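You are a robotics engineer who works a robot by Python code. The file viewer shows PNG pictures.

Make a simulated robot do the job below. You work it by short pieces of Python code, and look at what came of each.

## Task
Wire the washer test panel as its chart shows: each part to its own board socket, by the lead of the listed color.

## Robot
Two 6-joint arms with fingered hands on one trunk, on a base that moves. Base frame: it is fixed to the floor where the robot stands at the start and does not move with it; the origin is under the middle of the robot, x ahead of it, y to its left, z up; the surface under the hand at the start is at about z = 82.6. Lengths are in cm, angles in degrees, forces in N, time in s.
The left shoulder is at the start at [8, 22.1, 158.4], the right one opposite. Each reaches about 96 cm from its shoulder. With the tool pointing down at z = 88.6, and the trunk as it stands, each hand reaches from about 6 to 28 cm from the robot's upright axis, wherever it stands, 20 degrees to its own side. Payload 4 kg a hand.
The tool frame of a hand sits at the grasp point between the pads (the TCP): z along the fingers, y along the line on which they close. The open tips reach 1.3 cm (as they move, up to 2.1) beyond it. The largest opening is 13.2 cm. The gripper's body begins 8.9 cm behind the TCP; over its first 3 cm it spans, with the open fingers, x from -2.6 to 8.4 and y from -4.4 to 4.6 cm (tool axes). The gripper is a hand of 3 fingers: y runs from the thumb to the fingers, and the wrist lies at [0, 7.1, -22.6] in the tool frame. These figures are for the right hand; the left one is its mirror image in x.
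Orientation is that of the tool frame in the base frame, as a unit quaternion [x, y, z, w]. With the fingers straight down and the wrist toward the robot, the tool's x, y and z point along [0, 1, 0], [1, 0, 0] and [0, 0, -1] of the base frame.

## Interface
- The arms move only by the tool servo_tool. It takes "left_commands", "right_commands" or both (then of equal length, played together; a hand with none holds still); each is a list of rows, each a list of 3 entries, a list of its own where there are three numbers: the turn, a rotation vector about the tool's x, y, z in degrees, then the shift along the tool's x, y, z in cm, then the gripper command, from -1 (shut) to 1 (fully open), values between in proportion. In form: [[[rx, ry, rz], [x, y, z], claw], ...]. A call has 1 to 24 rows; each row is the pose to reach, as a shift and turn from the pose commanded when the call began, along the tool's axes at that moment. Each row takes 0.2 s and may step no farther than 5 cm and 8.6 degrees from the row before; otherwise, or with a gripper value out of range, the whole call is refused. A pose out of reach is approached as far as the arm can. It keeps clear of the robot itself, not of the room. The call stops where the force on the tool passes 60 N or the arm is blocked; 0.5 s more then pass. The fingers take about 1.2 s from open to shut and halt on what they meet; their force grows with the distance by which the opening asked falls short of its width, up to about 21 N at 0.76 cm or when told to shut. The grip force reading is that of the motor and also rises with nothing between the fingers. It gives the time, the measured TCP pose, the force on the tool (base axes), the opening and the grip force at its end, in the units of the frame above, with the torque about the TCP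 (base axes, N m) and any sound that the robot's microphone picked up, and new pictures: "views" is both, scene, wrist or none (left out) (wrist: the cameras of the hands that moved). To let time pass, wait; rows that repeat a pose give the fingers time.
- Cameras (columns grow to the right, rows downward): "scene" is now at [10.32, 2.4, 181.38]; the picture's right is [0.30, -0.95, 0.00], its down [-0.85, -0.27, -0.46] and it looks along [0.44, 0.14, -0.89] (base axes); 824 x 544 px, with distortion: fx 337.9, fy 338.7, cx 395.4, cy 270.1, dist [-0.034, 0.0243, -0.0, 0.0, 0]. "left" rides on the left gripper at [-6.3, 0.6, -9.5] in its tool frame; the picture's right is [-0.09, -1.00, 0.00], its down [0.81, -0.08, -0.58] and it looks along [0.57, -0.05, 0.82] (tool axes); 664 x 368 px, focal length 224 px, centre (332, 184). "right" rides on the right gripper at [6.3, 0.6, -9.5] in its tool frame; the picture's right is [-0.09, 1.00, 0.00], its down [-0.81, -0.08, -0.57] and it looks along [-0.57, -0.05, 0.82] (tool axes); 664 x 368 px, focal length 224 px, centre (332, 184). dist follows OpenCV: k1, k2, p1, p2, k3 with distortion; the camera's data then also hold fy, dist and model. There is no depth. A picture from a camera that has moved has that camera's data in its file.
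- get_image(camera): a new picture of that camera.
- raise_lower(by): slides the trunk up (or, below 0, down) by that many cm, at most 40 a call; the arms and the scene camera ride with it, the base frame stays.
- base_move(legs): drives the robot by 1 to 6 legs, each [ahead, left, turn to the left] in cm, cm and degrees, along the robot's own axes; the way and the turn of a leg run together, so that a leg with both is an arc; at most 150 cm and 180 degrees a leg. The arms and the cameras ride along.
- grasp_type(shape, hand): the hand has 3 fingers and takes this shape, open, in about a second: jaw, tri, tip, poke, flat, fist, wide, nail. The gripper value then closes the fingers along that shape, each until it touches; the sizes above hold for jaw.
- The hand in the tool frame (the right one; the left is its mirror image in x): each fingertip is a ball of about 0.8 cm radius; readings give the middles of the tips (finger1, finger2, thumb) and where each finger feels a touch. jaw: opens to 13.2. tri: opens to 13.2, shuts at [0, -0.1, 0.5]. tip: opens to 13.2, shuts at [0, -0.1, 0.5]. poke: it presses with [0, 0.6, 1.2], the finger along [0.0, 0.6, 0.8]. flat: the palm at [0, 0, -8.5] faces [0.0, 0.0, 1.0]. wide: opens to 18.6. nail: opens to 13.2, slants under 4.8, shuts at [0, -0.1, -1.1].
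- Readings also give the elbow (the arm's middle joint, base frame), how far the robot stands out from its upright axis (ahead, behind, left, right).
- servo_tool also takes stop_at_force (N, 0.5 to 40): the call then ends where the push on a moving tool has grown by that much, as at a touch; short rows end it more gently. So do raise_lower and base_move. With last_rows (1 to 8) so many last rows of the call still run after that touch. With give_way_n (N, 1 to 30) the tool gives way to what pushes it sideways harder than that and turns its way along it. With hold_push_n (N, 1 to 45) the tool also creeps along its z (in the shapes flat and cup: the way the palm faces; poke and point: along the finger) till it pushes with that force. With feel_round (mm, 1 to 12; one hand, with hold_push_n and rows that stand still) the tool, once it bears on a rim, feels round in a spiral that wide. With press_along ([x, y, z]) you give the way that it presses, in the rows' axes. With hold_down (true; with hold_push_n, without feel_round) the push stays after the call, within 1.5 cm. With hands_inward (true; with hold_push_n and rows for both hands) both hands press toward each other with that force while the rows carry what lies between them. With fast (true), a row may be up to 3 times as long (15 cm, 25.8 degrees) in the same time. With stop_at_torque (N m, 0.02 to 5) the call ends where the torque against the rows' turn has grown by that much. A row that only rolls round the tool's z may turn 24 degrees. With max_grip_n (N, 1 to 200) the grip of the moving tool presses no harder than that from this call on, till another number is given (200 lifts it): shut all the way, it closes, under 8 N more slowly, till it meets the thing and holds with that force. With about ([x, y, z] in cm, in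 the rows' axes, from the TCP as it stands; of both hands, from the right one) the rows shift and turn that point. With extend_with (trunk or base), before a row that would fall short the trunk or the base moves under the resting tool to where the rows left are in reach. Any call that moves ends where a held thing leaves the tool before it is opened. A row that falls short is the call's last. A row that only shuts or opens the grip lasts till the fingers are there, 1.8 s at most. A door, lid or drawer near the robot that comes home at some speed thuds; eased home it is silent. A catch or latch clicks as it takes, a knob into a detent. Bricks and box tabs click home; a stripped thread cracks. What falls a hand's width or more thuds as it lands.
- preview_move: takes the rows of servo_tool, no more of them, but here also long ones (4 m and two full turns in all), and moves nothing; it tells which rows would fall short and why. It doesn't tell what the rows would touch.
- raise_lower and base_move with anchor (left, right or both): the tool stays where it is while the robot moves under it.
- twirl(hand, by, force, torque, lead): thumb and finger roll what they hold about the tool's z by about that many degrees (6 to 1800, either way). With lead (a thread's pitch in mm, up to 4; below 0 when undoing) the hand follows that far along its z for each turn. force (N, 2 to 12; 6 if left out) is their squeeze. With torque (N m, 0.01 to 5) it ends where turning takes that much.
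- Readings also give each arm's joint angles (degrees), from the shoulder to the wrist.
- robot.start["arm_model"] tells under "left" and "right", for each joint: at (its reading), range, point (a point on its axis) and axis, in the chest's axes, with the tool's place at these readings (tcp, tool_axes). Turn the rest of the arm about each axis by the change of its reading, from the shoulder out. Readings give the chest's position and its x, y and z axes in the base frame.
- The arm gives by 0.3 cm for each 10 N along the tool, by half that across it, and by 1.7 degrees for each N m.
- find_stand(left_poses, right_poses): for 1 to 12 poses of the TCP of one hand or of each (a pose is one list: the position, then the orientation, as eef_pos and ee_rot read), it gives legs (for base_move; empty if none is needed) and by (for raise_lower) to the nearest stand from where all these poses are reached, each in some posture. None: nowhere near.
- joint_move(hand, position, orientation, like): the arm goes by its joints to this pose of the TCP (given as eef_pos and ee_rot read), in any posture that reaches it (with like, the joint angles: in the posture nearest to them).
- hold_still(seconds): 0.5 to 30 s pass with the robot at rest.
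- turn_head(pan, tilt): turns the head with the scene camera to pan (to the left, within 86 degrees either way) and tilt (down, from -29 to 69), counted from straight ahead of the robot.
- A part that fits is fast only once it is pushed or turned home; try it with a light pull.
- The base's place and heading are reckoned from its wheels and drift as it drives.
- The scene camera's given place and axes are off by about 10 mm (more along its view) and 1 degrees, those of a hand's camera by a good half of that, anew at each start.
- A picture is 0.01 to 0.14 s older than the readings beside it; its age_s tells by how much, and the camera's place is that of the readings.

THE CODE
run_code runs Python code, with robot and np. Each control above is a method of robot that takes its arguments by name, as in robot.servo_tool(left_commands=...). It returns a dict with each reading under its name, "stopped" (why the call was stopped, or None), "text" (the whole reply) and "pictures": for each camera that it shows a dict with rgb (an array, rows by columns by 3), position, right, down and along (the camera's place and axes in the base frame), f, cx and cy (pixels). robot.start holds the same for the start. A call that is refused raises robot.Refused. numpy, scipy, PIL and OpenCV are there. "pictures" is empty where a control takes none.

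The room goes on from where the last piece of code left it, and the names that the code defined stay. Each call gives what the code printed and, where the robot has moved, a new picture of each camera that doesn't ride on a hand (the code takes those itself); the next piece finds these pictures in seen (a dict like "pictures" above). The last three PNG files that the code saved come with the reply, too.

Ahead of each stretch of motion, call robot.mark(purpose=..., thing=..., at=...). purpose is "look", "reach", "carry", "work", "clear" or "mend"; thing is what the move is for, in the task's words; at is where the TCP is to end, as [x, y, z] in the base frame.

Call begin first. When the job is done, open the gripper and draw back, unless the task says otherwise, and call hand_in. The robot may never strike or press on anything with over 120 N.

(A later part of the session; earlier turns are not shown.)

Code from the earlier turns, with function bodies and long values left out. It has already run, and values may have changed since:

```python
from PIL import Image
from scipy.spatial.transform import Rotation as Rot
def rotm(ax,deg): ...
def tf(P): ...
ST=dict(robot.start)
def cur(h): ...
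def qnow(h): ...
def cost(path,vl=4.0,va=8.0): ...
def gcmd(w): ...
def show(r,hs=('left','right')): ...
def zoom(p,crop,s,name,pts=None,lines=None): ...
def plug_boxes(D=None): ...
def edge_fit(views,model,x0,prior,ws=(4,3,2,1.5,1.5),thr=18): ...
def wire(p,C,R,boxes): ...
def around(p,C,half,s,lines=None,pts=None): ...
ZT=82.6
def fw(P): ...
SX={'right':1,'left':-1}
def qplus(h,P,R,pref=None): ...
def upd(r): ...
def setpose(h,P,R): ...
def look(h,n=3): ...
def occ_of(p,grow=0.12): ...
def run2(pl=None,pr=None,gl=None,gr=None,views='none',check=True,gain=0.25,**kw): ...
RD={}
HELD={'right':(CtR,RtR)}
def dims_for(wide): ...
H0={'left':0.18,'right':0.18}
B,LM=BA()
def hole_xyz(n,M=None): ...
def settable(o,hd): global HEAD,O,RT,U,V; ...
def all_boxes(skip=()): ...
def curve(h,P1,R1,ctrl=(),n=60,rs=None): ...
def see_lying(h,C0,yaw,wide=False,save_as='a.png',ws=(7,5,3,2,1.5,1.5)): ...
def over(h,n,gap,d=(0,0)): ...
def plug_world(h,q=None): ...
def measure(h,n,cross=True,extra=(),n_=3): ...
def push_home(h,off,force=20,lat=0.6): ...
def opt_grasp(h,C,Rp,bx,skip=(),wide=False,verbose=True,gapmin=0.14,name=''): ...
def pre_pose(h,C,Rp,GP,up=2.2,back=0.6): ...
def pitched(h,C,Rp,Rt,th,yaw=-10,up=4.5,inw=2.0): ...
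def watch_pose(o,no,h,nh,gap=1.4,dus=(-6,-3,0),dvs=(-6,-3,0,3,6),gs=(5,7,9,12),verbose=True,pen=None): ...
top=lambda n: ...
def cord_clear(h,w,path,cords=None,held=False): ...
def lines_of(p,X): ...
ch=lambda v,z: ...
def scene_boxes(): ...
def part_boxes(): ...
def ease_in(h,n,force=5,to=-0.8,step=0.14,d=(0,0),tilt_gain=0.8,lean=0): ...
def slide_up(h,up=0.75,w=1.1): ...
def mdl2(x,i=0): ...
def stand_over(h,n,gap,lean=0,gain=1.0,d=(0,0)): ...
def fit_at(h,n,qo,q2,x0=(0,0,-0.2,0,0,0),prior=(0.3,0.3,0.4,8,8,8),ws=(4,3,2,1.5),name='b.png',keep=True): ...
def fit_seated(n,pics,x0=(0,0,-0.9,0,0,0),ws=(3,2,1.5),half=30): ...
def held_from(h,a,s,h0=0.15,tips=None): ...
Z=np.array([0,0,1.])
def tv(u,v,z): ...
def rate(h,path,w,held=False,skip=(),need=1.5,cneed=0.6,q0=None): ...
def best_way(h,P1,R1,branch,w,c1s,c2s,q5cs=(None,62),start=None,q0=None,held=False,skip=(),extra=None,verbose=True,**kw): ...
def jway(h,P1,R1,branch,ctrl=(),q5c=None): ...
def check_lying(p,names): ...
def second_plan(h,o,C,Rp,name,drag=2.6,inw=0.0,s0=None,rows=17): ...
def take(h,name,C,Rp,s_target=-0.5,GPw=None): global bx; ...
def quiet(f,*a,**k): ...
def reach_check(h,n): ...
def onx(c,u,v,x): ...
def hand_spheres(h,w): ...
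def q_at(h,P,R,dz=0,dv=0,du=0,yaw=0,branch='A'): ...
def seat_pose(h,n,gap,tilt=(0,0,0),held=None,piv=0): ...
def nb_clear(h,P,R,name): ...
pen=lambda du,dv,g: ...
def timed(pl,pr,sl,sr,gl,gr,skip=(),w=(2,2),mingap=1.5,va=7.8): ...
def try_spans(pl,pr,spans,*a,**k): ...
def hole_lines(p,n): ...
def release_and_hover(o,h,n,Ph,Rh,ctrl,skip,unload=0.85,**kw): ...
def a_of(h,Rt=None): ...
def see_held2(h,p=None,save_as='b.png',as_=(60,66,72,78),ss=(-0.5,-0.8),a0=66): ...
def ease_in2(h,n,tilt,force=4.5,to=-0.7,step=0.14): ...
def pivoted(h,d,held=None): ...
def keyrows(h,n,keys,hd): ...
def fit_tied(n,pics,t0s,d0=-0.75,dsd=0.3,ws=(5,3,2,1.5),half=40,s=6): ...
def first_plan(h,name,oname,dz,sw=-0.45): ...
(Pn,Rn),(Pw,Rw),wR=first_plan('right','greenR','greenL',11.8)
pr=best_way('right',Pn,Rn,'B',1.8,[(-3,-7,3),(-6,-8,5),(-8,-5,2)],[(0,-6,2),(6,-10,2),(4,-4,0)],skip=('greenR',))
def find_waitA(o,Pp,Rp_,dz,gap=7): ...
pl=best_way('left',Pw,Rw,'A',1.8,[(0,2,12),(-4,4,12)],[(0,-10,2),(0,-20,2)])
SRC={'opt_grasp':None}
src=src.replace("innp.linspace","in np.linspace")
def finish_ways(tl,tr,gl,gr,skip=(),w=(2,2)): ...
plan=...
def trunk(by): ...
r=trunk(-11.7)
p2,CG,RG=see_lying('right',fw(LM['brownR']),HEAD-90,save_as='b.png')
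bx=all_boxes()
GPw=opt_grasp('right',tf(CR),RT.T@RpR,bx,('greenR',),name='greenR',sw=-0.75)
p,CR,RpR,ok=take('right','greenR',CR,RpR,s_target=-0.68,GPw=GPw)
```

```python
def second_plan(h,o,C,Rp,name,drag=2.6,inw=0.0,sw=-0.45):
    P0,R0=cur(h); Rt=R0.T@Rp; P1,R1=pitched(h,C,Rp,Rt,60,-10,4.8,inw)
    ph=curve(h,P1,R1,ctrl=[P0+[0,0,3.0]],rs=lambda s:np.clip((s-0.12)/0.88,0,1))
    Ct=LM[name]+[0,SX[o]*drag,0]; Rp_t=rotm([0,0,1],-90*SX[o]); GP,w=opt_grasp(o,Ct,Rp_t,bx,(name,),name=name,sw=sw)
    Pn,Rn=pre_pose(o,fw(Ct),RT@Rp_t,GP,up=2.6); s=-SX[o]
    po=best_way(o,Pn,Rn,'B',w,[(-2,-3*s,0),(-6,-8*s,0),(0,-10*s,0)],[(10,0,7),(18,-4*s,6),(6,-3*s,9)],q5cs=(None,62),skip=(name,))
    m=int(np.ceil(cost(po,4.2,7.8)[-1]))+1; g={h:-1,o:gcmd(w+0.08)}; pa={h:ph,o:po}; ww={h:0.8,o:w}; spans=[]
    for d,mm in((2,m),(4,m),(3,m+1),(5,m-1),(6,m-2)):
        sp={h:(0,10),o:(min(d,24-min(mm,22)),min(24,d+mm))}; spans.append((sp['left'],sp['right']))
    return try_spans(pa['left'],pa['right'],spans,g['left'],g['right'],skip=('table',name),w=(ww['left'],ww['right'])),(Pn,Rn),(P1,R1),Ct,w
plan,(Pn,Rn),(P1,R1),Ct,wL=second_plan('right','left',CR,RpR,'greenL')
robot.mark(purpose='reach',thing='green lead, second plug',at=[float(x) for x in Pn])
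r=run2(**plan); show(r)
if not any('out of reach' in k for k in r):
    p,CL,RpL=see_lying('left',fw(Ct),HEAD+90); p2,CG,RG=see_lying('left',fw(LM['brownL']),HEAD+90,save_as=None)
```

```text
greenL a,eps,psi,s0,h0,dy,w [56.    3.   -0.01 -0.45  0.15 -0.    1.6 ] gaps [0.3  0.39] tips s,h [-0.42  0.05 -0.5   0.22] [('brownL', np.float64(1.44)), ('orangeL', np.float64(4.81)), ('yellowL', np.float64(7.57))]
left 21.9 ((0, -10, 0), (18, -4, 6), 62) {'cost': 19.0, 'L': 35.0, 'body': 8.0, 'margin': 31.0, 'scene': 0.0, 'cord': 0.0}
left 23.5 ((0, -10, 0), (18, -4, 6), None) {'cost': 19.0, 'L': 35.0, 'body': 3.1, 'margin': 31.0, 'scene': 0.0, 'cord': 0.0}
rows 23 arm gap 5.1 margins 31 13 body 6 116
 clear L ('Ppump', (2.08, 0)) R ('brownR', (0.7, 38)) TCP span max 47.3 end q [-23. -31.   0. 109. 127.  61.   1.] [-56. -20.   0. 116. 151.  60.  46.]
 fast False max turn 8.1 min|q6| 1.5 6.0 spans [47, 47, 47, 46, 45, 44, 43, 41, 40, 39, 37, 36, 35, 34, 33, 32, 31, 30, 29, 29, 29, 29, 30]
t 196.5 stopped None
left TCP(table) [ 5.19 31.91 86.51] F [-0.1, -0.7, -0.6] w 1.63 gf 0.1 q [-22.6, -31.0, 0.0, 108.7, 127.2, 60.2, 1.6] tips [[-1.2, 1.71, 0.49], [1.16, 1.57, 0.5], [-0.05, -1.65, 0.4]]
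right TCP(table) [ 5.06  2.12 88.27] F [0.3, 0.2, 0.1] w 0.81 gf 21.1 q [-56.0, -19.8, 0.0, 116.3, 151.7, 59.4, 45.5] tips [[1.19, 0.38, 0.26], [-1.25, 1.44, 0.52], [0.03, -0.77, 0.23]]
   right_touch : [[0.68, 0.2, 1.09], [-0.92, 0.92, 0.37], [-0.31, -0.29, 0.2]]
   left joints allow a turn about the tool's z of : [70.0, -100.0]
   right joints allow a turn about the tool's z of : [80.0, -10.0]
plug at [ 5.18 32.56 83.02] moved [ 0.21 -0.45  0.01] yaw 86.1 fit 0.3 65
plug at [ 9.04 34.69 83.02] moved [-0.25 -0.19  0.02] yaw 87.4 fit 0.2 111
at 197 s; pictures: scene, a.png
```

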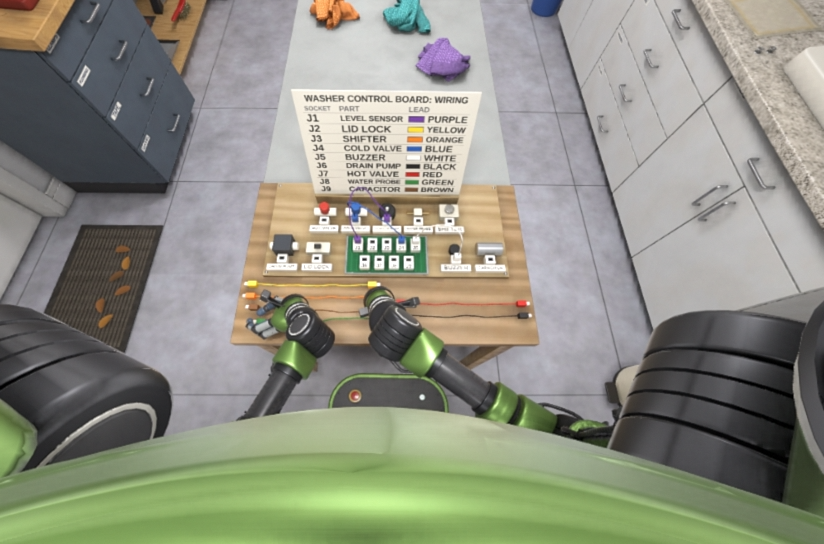

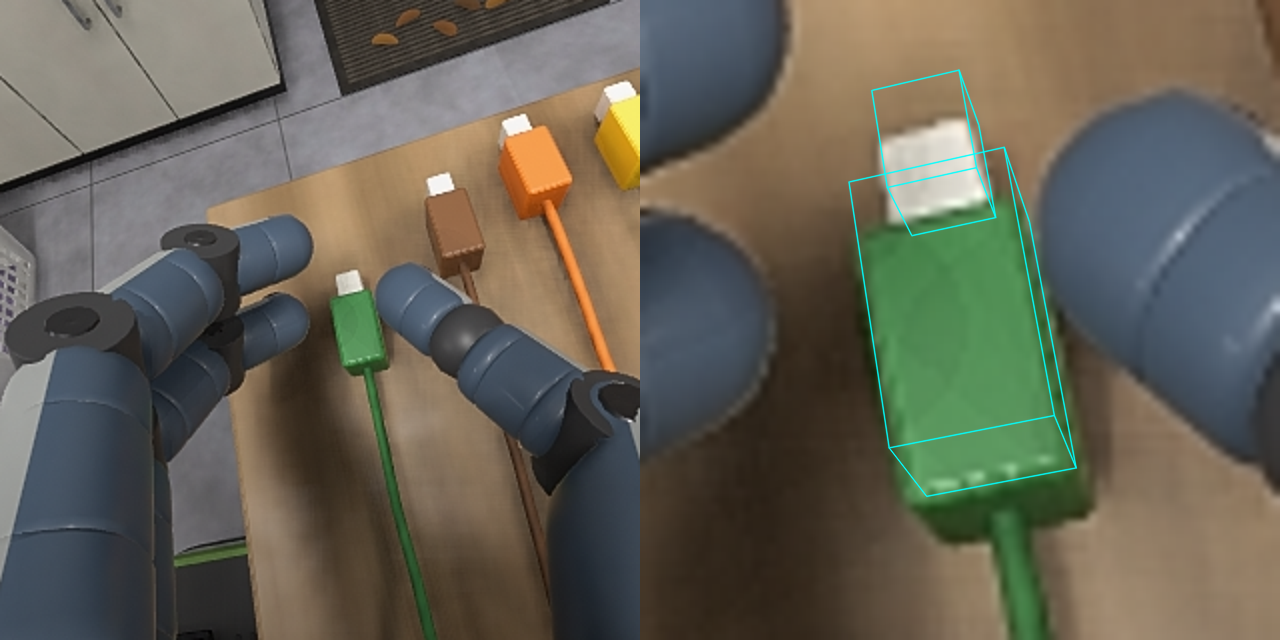

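```python
def find_lying(h,C0,yaw,wide=False,offs=(-1.5,-0.75,0,0.75,1.5),side=(0,),p=None,name='b.png'):
    p=p or look(h); D=dims_for(wide); m=lambda x,i=0:(np.array([x[0],x[1],ZT+D['H']/2]),rotm([0,0,1],x[2]),plug_boxes(D)); res=[]; R=rotm([0,0,1],yaw); occ=occ_of(p,0.05)
    for d in offs:
      for e in side:
        C=C0+R[:,0]*d+R[:,1]*e; x,info=edge_fit([(p,occ)],m,[C[0],C[1],yaw],np.array([0.6,0.6,8]),(6,4,3,2,1.5,1.5))
        if info['n']>10: res.append((info['n']/(0.25+info['med']),x,info))
    res.sort(key=lambda r:-r[0]); _,x,info=res[0]; C,R,bb=m(x); print('plug at',tf(C),'yaw',round(x[2]-HEAD,1),'fit',round(info['med'],2),info['n'],[round(r[0]) for r in res])
    if name: Image.fromarray(np.hstack([zoom(p,(172,24,492,344),2,None),around(p,C,40,8,wire(p,C,R,bb))])).save(name)
    return p,C,R
p,CL,RpL=find_lying('left',CL,HEAD+88); LM['brownL']=tf(CG)
p,CL,RpL,ok=take('left','greenL',CL,RpL,s_target=-0.55)
pq=see_held2('right',save_as='c.png',a0=60)
```

```text
plug at [ 5.18 32.11 83.02] yaw 88.2 fit 0.19 94 [215, 131, 121, 99, 45]
greenL a,eps,psi,s0,h0,dy,w [56.    3.   -0.01 -0.45  0.15 -0.    1.6 ] gaps [0.3  0.39] tips s,h [-0.42  0.05 -0.5   0.22] [('brownL', np.float64(1.69)), ('orangeL', np.float64(5.19)), ('yellowL', np.float64(7.98))]
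lowest tip over table 0.06 [('brownL', (1.69, 36)), ('orangeL', (5.19, 36)), ('panel', (7.64, 47))]
down: stopped in row 11 (left hand): the force on the tool changed [0.0, 0.3, 1.9] touch [None, None, [0.53, -1.78, 1.47]] z against plan -0.20
plug at [ 5.27 32.06 83.02] moved [ 0.09 -0.05  0.  ] yaw 88.6 fit 0.26 100
tips in plug frame [[0.9, 0.91, 1.81], [-0.31, 1.68, -0.07], [-0.56, -1.75, -0.04]]
closed: w 1.02 gf 16.7 F [0.4, 0.5, 2.0] tips [[-1.25, 0.64, 0.14], [1.27, 1.22, 0.43], [0.04, -0.97, 0.14]] touch [[-0.67, 0.48, 1.06], [0.88, 0.77, 0.39], [0.32, -0.41, 0.29]]
pinch at s -0.74
score 8.2 scale 0.959 sd [0.07 0.05 0.08 1.79 1.17 1.97] n 21 med px 0.23 a 67.5    tips in plug frame [[-0.29, 1.24, 1.42], [-0.79, -1.25, 0.06], [-0.57, 1.37, 0.01]] nose tip in tool [0.44 0.37 2.89]
at 201 s; pictures: scene, b.png, a.png, c.png
```

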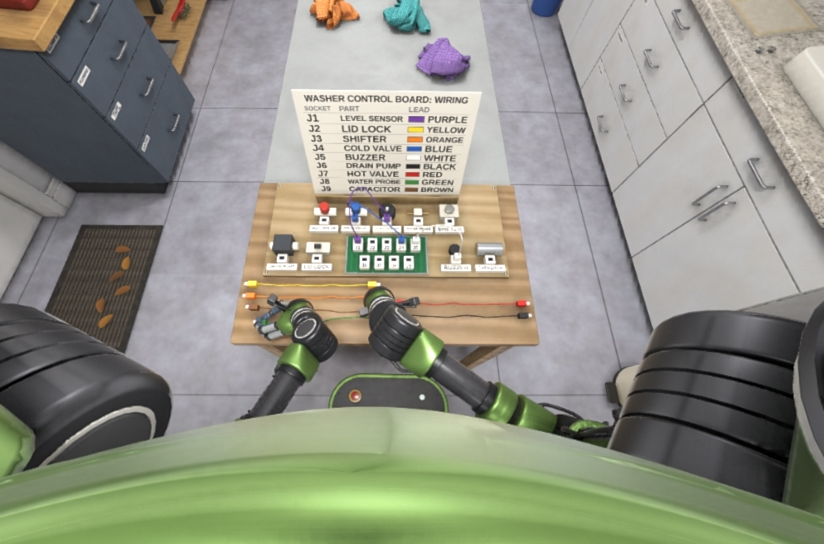

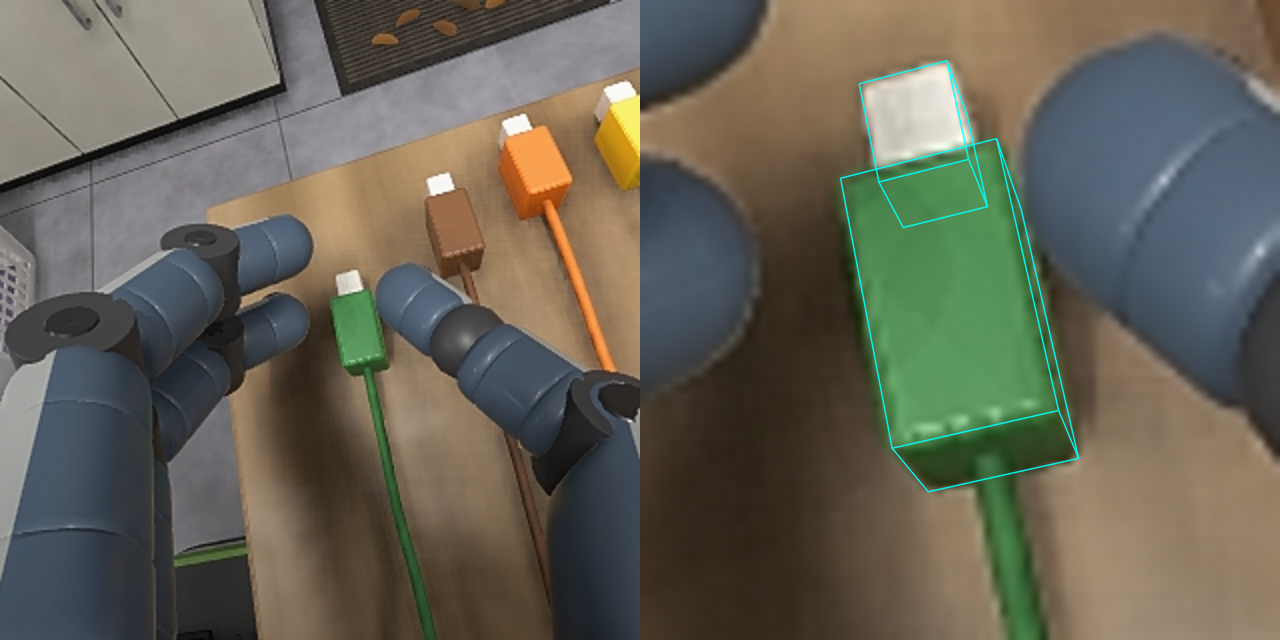

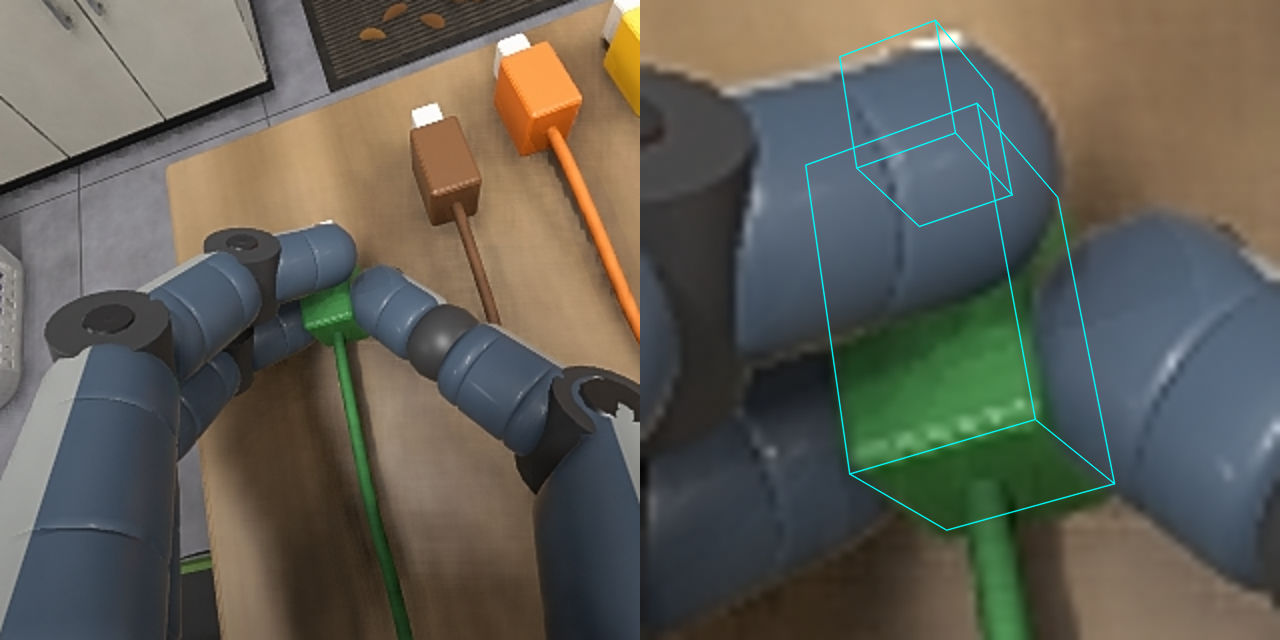

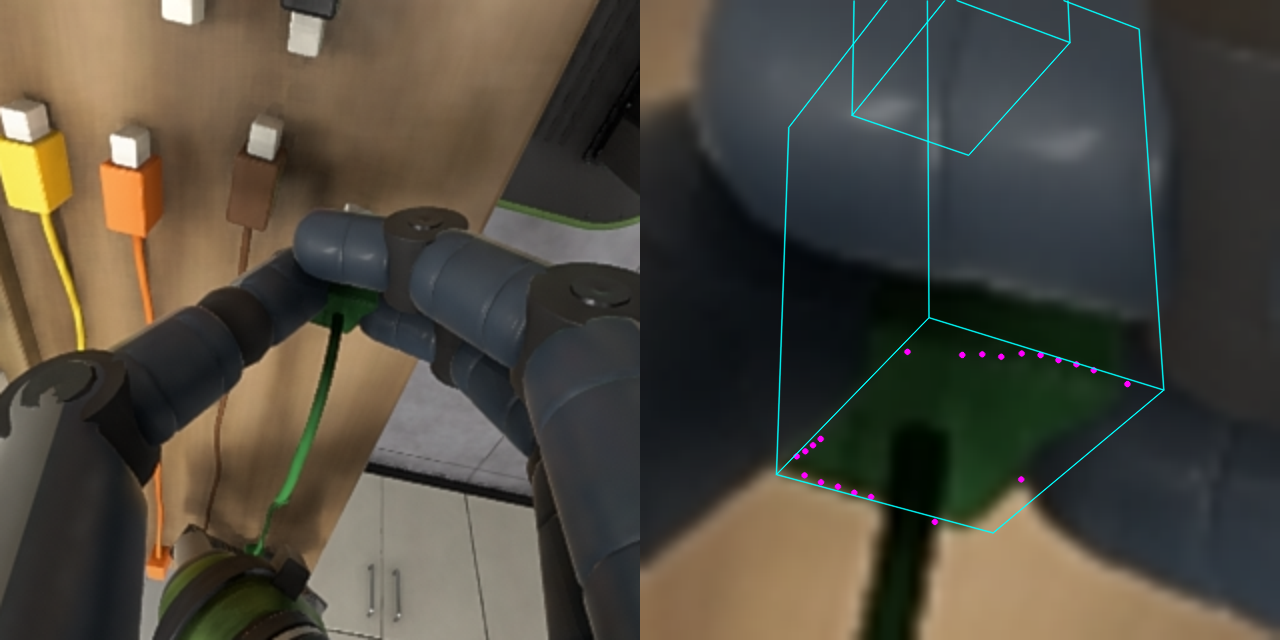

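```python
HELD['left']=held_from('left',64,-0.65,0.2); HELD['right']=held_from('right',64,-0.75,0.2); H0['left']=H0['right']=0.2
robot.mark(purpose='carry',thing='green lead to water probe and J8',at=[float(x) for x in over('right','probe',1.5)[0]])
r=trunk(6)
def cpen(o,n): return lambda du,dv,g:3*max(0,1.0-cord_clear(o,0.8,[over(o,n,g,(du,-SX[o]*dv))],held=True)[0][0])
PL1,RL1=watch_pose('left','J8','right','probe',dus=(-3,0),dvs=(-2,0,2,4),gs=(3,5,7,10),pen=cpen('left','J8'))
PR1,RR1=watch_pose('right','probe','left','J8',dus=(-1,0),dvs=(-2,0,2,4),gs=(3,5,7,10),pen=cpen('right','probe'))
reach_check('left','J8'); reach_check('right','probe')
```

```text
trunk [24.33, 19.28, 152.43] None
left [ 0.04  0.14 -0.  ]
right [ 0.15 -0.02 -0.04]
(np.float64(6.5), 0, -2, 3, np.float64(1.09), [537.0, 112.0], np.float64(20.2), np.float64(7.5), np.float64(13.9), 8)
(np.float64(7.0), -3, -2, 3, np.float64(1.02), [597.0, 94.0], np.float64(21.6), np.float64(9.1), np.float64(16.6), 6)
(np.float64(7.0), 0, -2, 5, np.float64(1.0), [522.0, 90.0], np.float64(21.2), np.float64(8.2), np.float64(14.3), 6)
(np.float64(7.4), -3, 0, 3, np.float64(1.1), [580.0, 116.0], np.float64(23.1), np.float64(10.6), np.float64(17.5), 10)
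(np.float64(7.4), 0, 0, 5, np.float64(1.08), [514.0, 110.0], np.float64(22.7), np.float64(9.8), np.float64(15.2), 8)
(np.float64(7.9), -3, 0, 5, np.float64(1.02), [563.0, 95.0], np.float64(24.0), np.float64(11.3), np.float64(17.8), 7)
(np.float64(9.5), -1, -2, 10, np.float64(0.24), [425.0, 136.0], np.float64(27.0), np.float64(6.5), np.float64(15.6), 17)
(np.float64(9.5), 0, -2, 10, np.float64(0.25), [432.0, 139.0], np.float64(27.6), np.float64(7.1), np.float64(16.3), 17)
(np.float64(15.8), -1, 4, 3, np.float64(-0.1), [393.0, 213.0], np.float64(27.3), np.float64(10.8), np.float64(16.8), 32)
(np.float64(18.1), 0, 4, 3, np.float64(-0.21), [400.0, 215.0], np.float64(27.8), np.float64(11.2), np.float64(17.5), 33)
(np.float64(18.3), -1, 0, 10, np.float64(-0.19), [412.0, 146.0], np.float64(28.1), np.float64(7.9), np.float64(16.5), 19)
(np.float64(18.9), 0, 0, 10, np.float64(-0.2), [419.0, 149.0], np.float64(28.7), np.float64(8.4), np.float64(17.2), 19)
left J8 (array([-14.,   0.,   0.,  82.,  43., -45., 155.]), 17, 13) [('J8', (0.59, 18)), ('J7', (0.99, 19)), ('J3', (1.1, 18))] [(-0.1, 'blue', 47), (-0.1, 'blue', 47)]
right probe (array([ -1.,  21.,   0.,  56.,  53., -52., 135.]), 37, 32) [('probe', (0.68, 18)), ('Pprobe', (1.03, 18)), ('chart2', (1.87, 47))] [(4.2, 'white', 5), (4.2, 'white', 5)]
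at 202 s; pictures: scene
```

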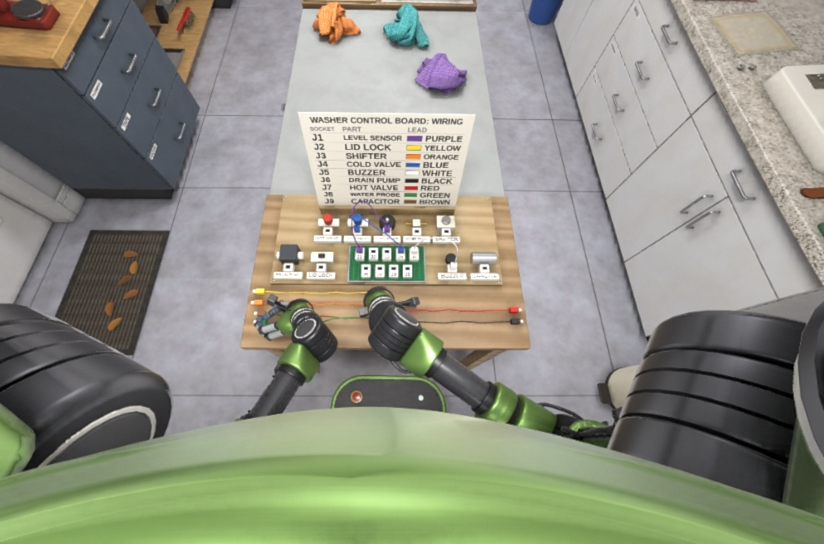

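```python
PL1,RL1=over('left','J8',3.0,(-2,0)); PR1,RR1=over('right','probe',1.6)
pl=best_way('left',PL1,RL1,'A',0.8,[(2,-6,5),(6,-10,4),(3,-14,4)],[(-3,8,5),(-5,4,5),(0,10,5)],held=True,q5cs=(62,))
pr=best_way('right',PR1,RR1,'A',0.8,[(6,-2,10),(10,-4,14),(12,0,12)],[(0,0,20),(2,0,24),(-2,2,22)],held=True,q5cs=(None,62))
n_=int(np.ceil(max(cost(pl,4.2,7.8)[-1],cost(pr,4.2,7.8)[-1])))+2; print(n_)
plan=try_spans(pl,pr,[((0,min(24,n_)),(0,min(24,n_))),((0,n_-1),(1,min(24,n_))),((0,n_-1),(0,n_-2))],-1,-1,skip=('table',),w=(0.8,0.8))
print([tf(x[0]).round(0).tolist() for x in plan['pr']]); print([c[0] for c in cord_clear('right',0.8,plan['pr'],held=True)],[c[0] for c in cord_clear('left',0.8,plan['pl'],held=True)])
```

```text
left 22.1 ((3, -14, 4), (-3, 8, 5), 62) {'cost': 19.1, 'L': 37.0, 'body': 20.8, 'margin': 10.0, 'scene': 0.0, 'cord': 0.0}
left 22.1 ((3, -14, 4), (0, 10, 5), 62) {'cost': 19.2, 'L': 37.0, 'body': 20.1, 'margin': 10.0, 'scene': 0.0, 'cord': 0.0}
right 21.3 ((6, -2, 10), (-2, 2, 22), None) {'cost': 17.6, 'L': 44.0, 'body': 29.2, 'margin': 12.0, 'scene': 0.0, 'cord': 0.1}
right 21.3 ((12, 0, 12), (0, 0, 20), None) {'cost': 17.8, 'L': 44.0, 'body': 37.4, 'margin': 12.0, 'scene': 0.0, 'cord': 0.0}
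22
rows 22 arm gap 7.0 margins 10 14 body 21 33
 clear L ('J8', (4.47, 18)) R ('chart3', (2.38, 47)) TCP span max 30.4 end q [-15.  -4.   0.  93.  38. -50. 162.] [ -1.  19.   0.  62.  50. -56. 140.]
 fast False max turn 8.1 min|q6| 1.8 2.8 spans [29, 29, 29, 28, 28, 28, 28, 28, 28, 29, 30, 30, 30, 28, 26, 24, 22, 20, 19, 18, 17, 17]
[[6.0, 2.0, 95.0], [6.0, 2.0, 96.0], [7.0, 1.0, 97.0], [8.0, 1.0, 98.0], [10.0, 0.0, 99.0], [11.0, -0.0, 100.0], [13.0, -1.0, 102.0], [15.0, -1.0, 103.0], [18.0, -2.0, 104.0], [21.0, -4.0, 104.0], [25.0, -5.0, 104.0], [29.0, -7.0, 102.0], [31.0, -8.0, 101.0], [32.0, -8.0, 99.0], [33.0, -9.0, 97.0], [34.0, -9.0, 96.0], [34.0, -9.0, 95.0], [35.0, -9.0, 93.0], [35.0, -9.0, 92.0], [35.0, -9.0, 91.0], [35.0, -10.0, 91.0], [35.0, -10.0, 90.0]]
[9.0, 9.0, 9.0, 9.0, 9.0, 9.0, 9.0, 9.0, 9.0, 8.0, 3.6, 1.3, 0.6, 1.1, 0.8, 1.3, 2.0, 2.7, 3.3, 3.7, 4.0, 4.2] [9.0, 9.0, 9.0, 9.0, 9.0, 9.0, 9.0, 9.0, 9.0, 9.0, 9.0, 9.0, 9.0, 9.0, 9.0, 9.0, 9.0, 7.1, 5.1, 3.8, 2.9, 2.3]
at 202 s; pictures: scene
```

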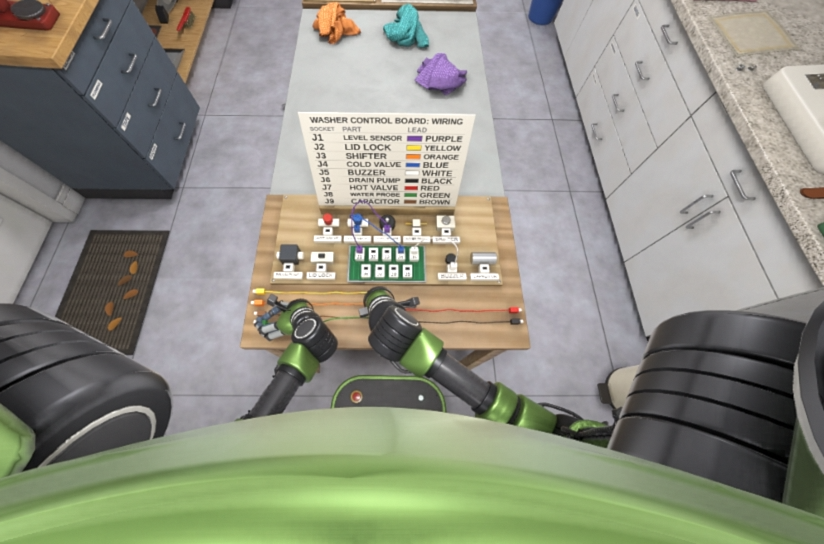

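```python
plan=try_spans(pl,pr,[((0,20),(4,24)),((0,21),(5,24)),((0,20),(5,24))],-1,-1,skip=('table',),w=(0.8,0.8))
sp=[np.linalg.norm(a[0]-b[0]) for a,b in zip(plan['pl'],plan['pr'])]
assert max(sp[8:])<27.5
r=run2(**plan); show(r)
if not any('out of reach' in k for k in r):
    pq=see_held2('right',save_as='b.png'); qo,qx,off=measure('right','probe')
    Image.fromarray(np.vstack([qx[0]['rgb'],qo['rgb']])).resize((996,1104)).save('c.png')
```

```text
rows 24 arm gap 6.4 margins 10 12 body 21 33
 clear L ('J8', (4.47, 18)) R ('chart3', (2.38, 47)) TCP span max 28.7 end q [-15.  -4.   0.  93.  38. -50. 162.] [ -1.  19.   0.  62.  50. -56. 140.]
 fast False max turn 8.2 min|q6| 1.8 2.5 spans [29, 28, 27, 25, 25, 24, 23, 22, 22, 21, 20, 20, 20, 21, 21, 20, 19, 17, 17, 16, 16, 16, 16, 17]
t 208.0 stopped None
left TCP(table) [20.68 -1.38 91.33] F [0.6, -0.5, -0.1] w 0.63 gf 21.0 q [-15.3, -4.0, 0.0, 93.7, 38.0, -50.2, 162.2] tips [[-1.18, 0.02, -0.03], [1.27, 1.22, 0.43], [0.07, -0.9, 0.36]]
right TCP(table) [35.04 -9.62 90.  ] F [-0.8, 0.8, 0.2] w 0.88 gf 20.7 q [-0.8, 18.8, 0.0, 62.8, 50.5, -55.4, 140.0] tips [[1.21, -0.04, 0.0], [-1.27, 1.34, 0.47], [0.08, -0.9, 0.23]]
   left_touch : [None, [0.86, 0.91, 0.44], [0.21, -0.36, 0.33]]
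   right_touch : [None, [-0.91, 0.89, 0.36], [-0.15, -0.45, 0.23]]
   left joints allow a turn about the tool's z of : [120.0, 0.0]
   right joints allow a turn about the tool's z of : [20.0, -60.0]
score 18.3 scale 0.956 sd [0.04 0.04 0.09 1.11 0.86 1.27] n 29 med px 0.12 a 70.4    tips in plug frame [[-0.51, 1.11, 1.7], [-0.79, -1.3, 0.16], [-0.73, 1.32, 0.3]] nose tip in tool [0.15 0.34 3.09] 
right fused: change [-0.01  0.07  0.12  2.19 -6.47 -3.26] k [0.978, 1.09] a 64.3 cross pts [106] tips [[-0.38, 1.08, 1.59], [-0.68, -1.4, 0.17], [-0.77, 1.22, 0.22]]
nose against probe [0.07 0.17 1.53] tilt [ 0.49  4.04 -1.58]
at 208 s; pictures: scene, b.png, a.png, c.png
```

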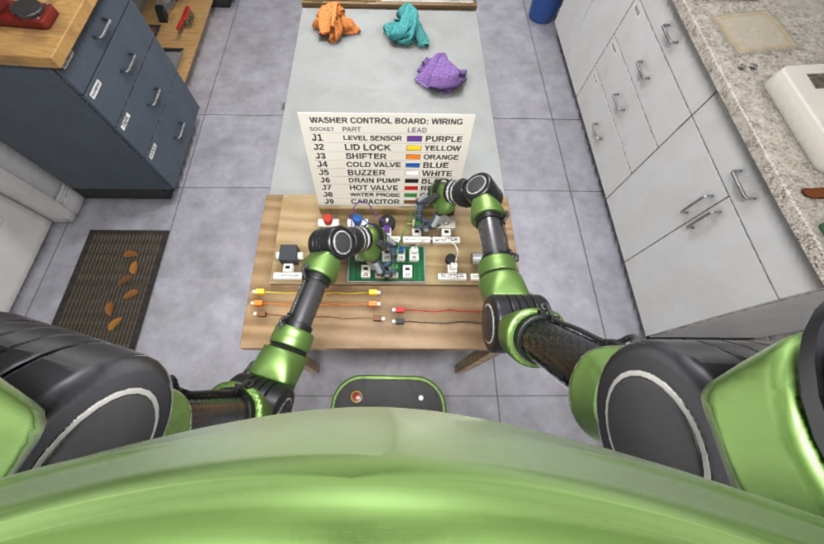

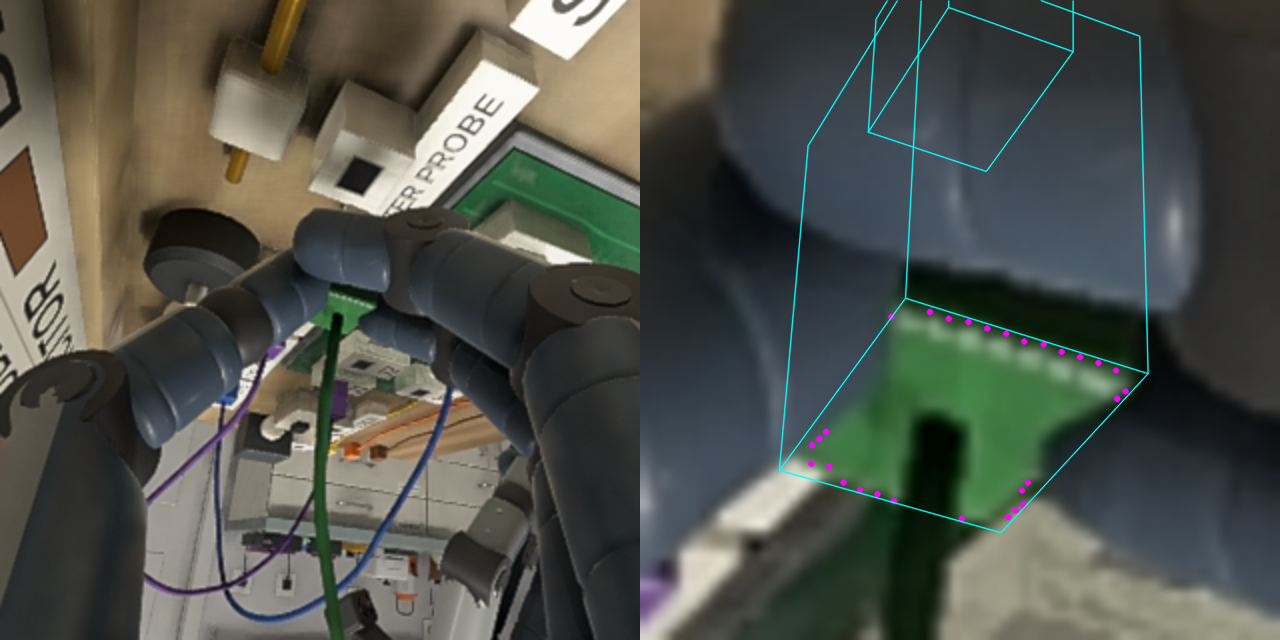

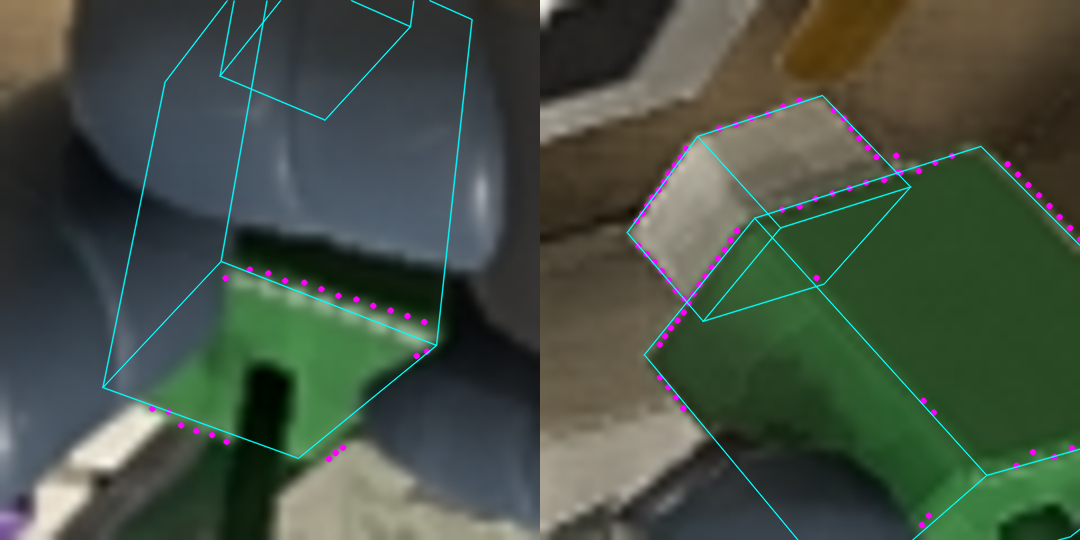

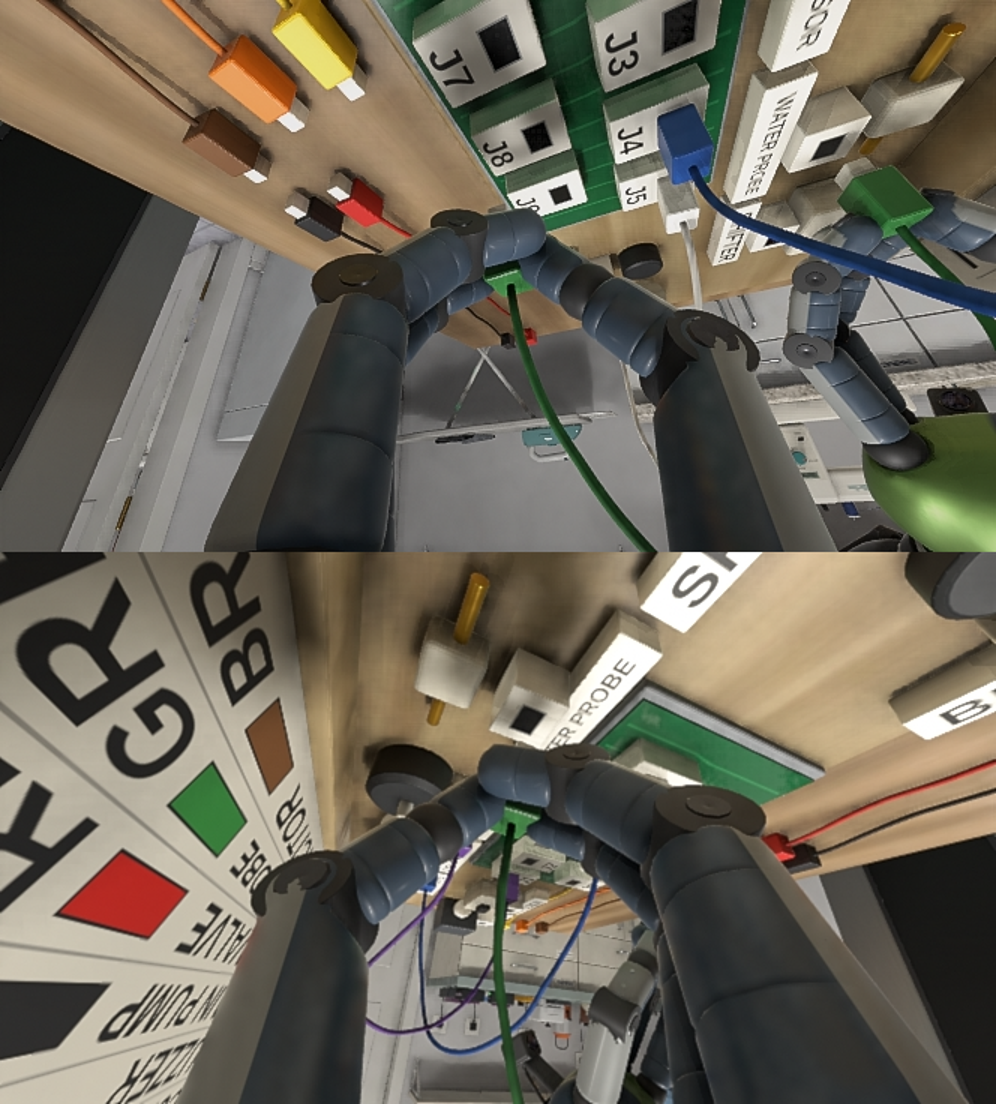

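```python
C,Rw=plug_world('right')
Image.fromarray(np.hstack([around(qo,fw(hole_xyz('probe')),30,10,hole_lines(qo,'probe')),around(qx[0],C+Rw[:,0]*1.5,50,6,hole_lines(qx[0],'probe')+wire(qx[0],C,Rw,plug_boxes()))])).save('c.png')
x=fit_at('right','probe',qo,qx[0],x0=(0.05,0,1.5,-3,3,-1),prior=(0.3,0.3,0.3,6,6,4),keep=False)
```

```text
nose, tilt [ 0.05  0.19  1.56 -0.09  3.11 -1.4 ] med 0.17 104 tips [[-0.31, 1.14, 1.64], [-0.68, -1.33, 0.22], [-0.72, 1.29, 0.27]]
at 208 s; pictures: c.png, b.png
```

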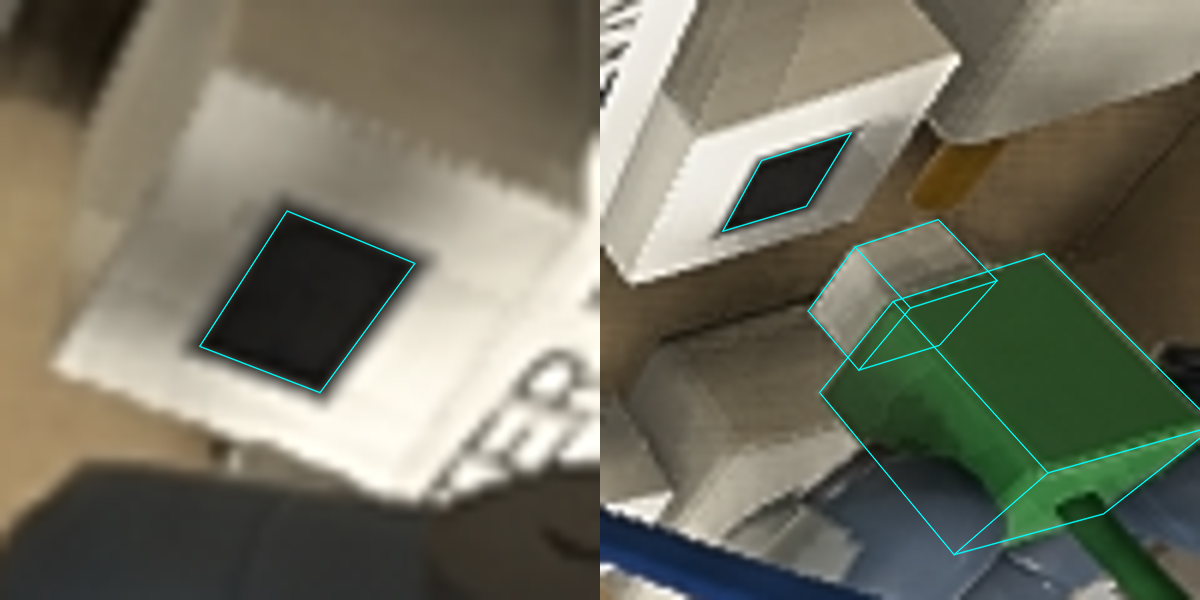

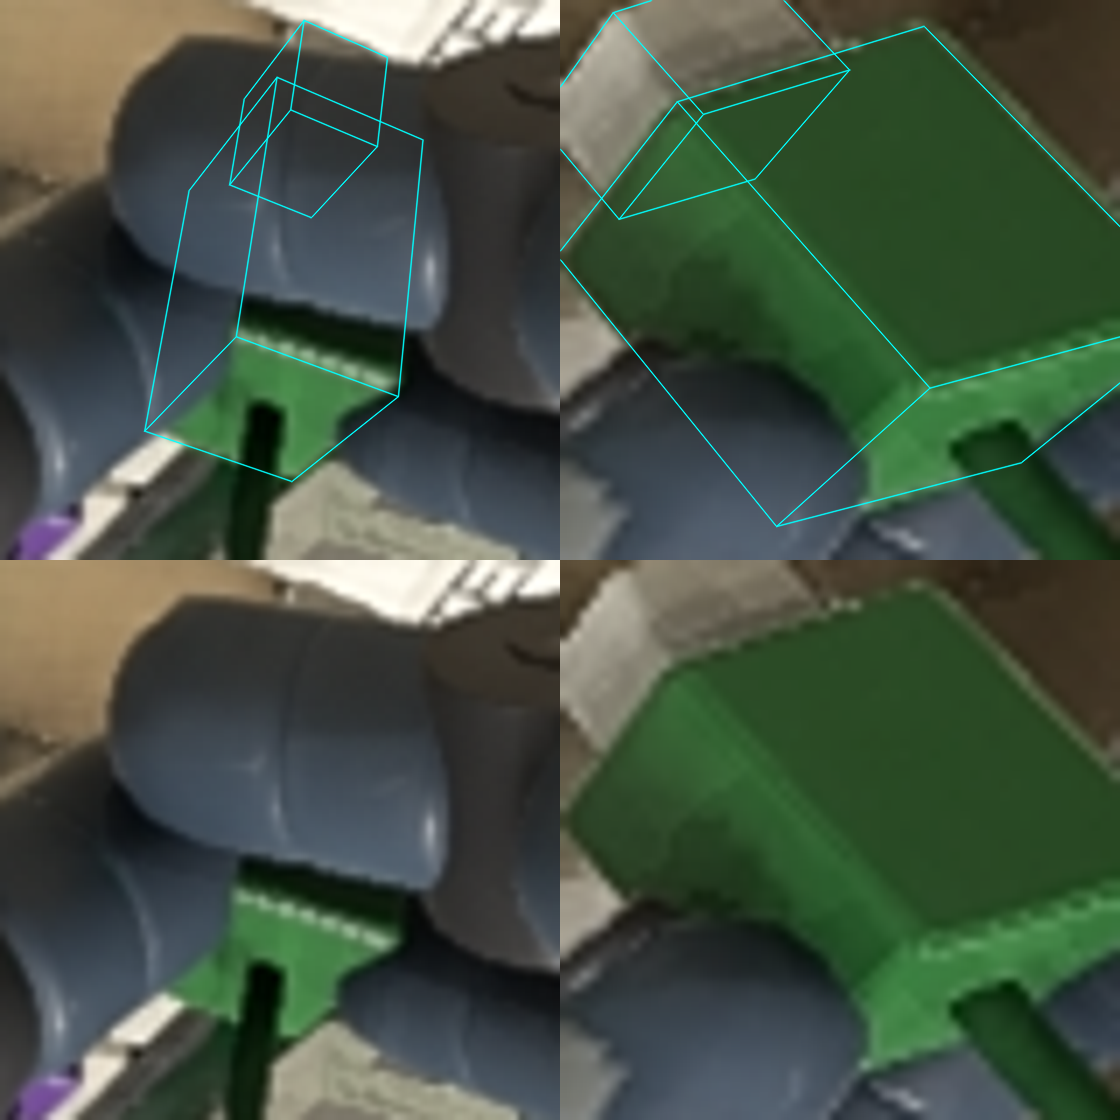

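```python
def insert(h,n,d=(0,0),lean=0,force=20,tilt=None):
    robot.mark(purpose='work',thing='%s plug into %s socket'%(COL,n),at=[float(x) for x in over(h,n,-0.9)[0]])
    r=ease_in(h,n,force=4.5,d=d,lean=lean) if tilt is None else ease_in2(h,n,tilt)
    qo,qx,off=measure(h,n)
    if off[2]<-0.1 and abs(off[0])<0.17 and abs(off[1])<0.2: r=push_home(h,off,force); return r,True
    print('NOT PUSHED'); return r,False
COL='green'
r,ok=insert('right','probe',d=(0,0.04))
pL=look('left'); Image.fromarray(around(pL,fw(hole_xyz('probe')+[0,0,1]),50,7)).save('b.png')
```

```text
rows 12 | stopped in row 11 (rig F [-0.5, -0.6, 2.4] heard None touch [None, [-0.96, 0.89, 0.36], [-0.19, -0.48, 0.19]]
right fused: change [-0.    0.02  0.04 -1.8  -2.34  1.01] k [0.987, 1.122] a 61.9 cross pts [100] tips [[-0.29, 1.01, 1.59], [-0.7, -1.42, 0.11], [-0.74, 1.2, 0.24]]
nose against probe [ 0.07 -0.1  -0.21] tilt [-2.25 -0.03  1.35]
push:  F [-2.0, -1.5, 14.7] heard snap tips [[1.24, -0.08, -0.01], [-1.16, 1.35, 0.3], [0.08, -0.9, 0.23]] touch [None, [-0.87, 0.9, 0.3], [-0.21, -0.42, 0.23]]
at 213 s; pictures: scene, a.png, b.png
```

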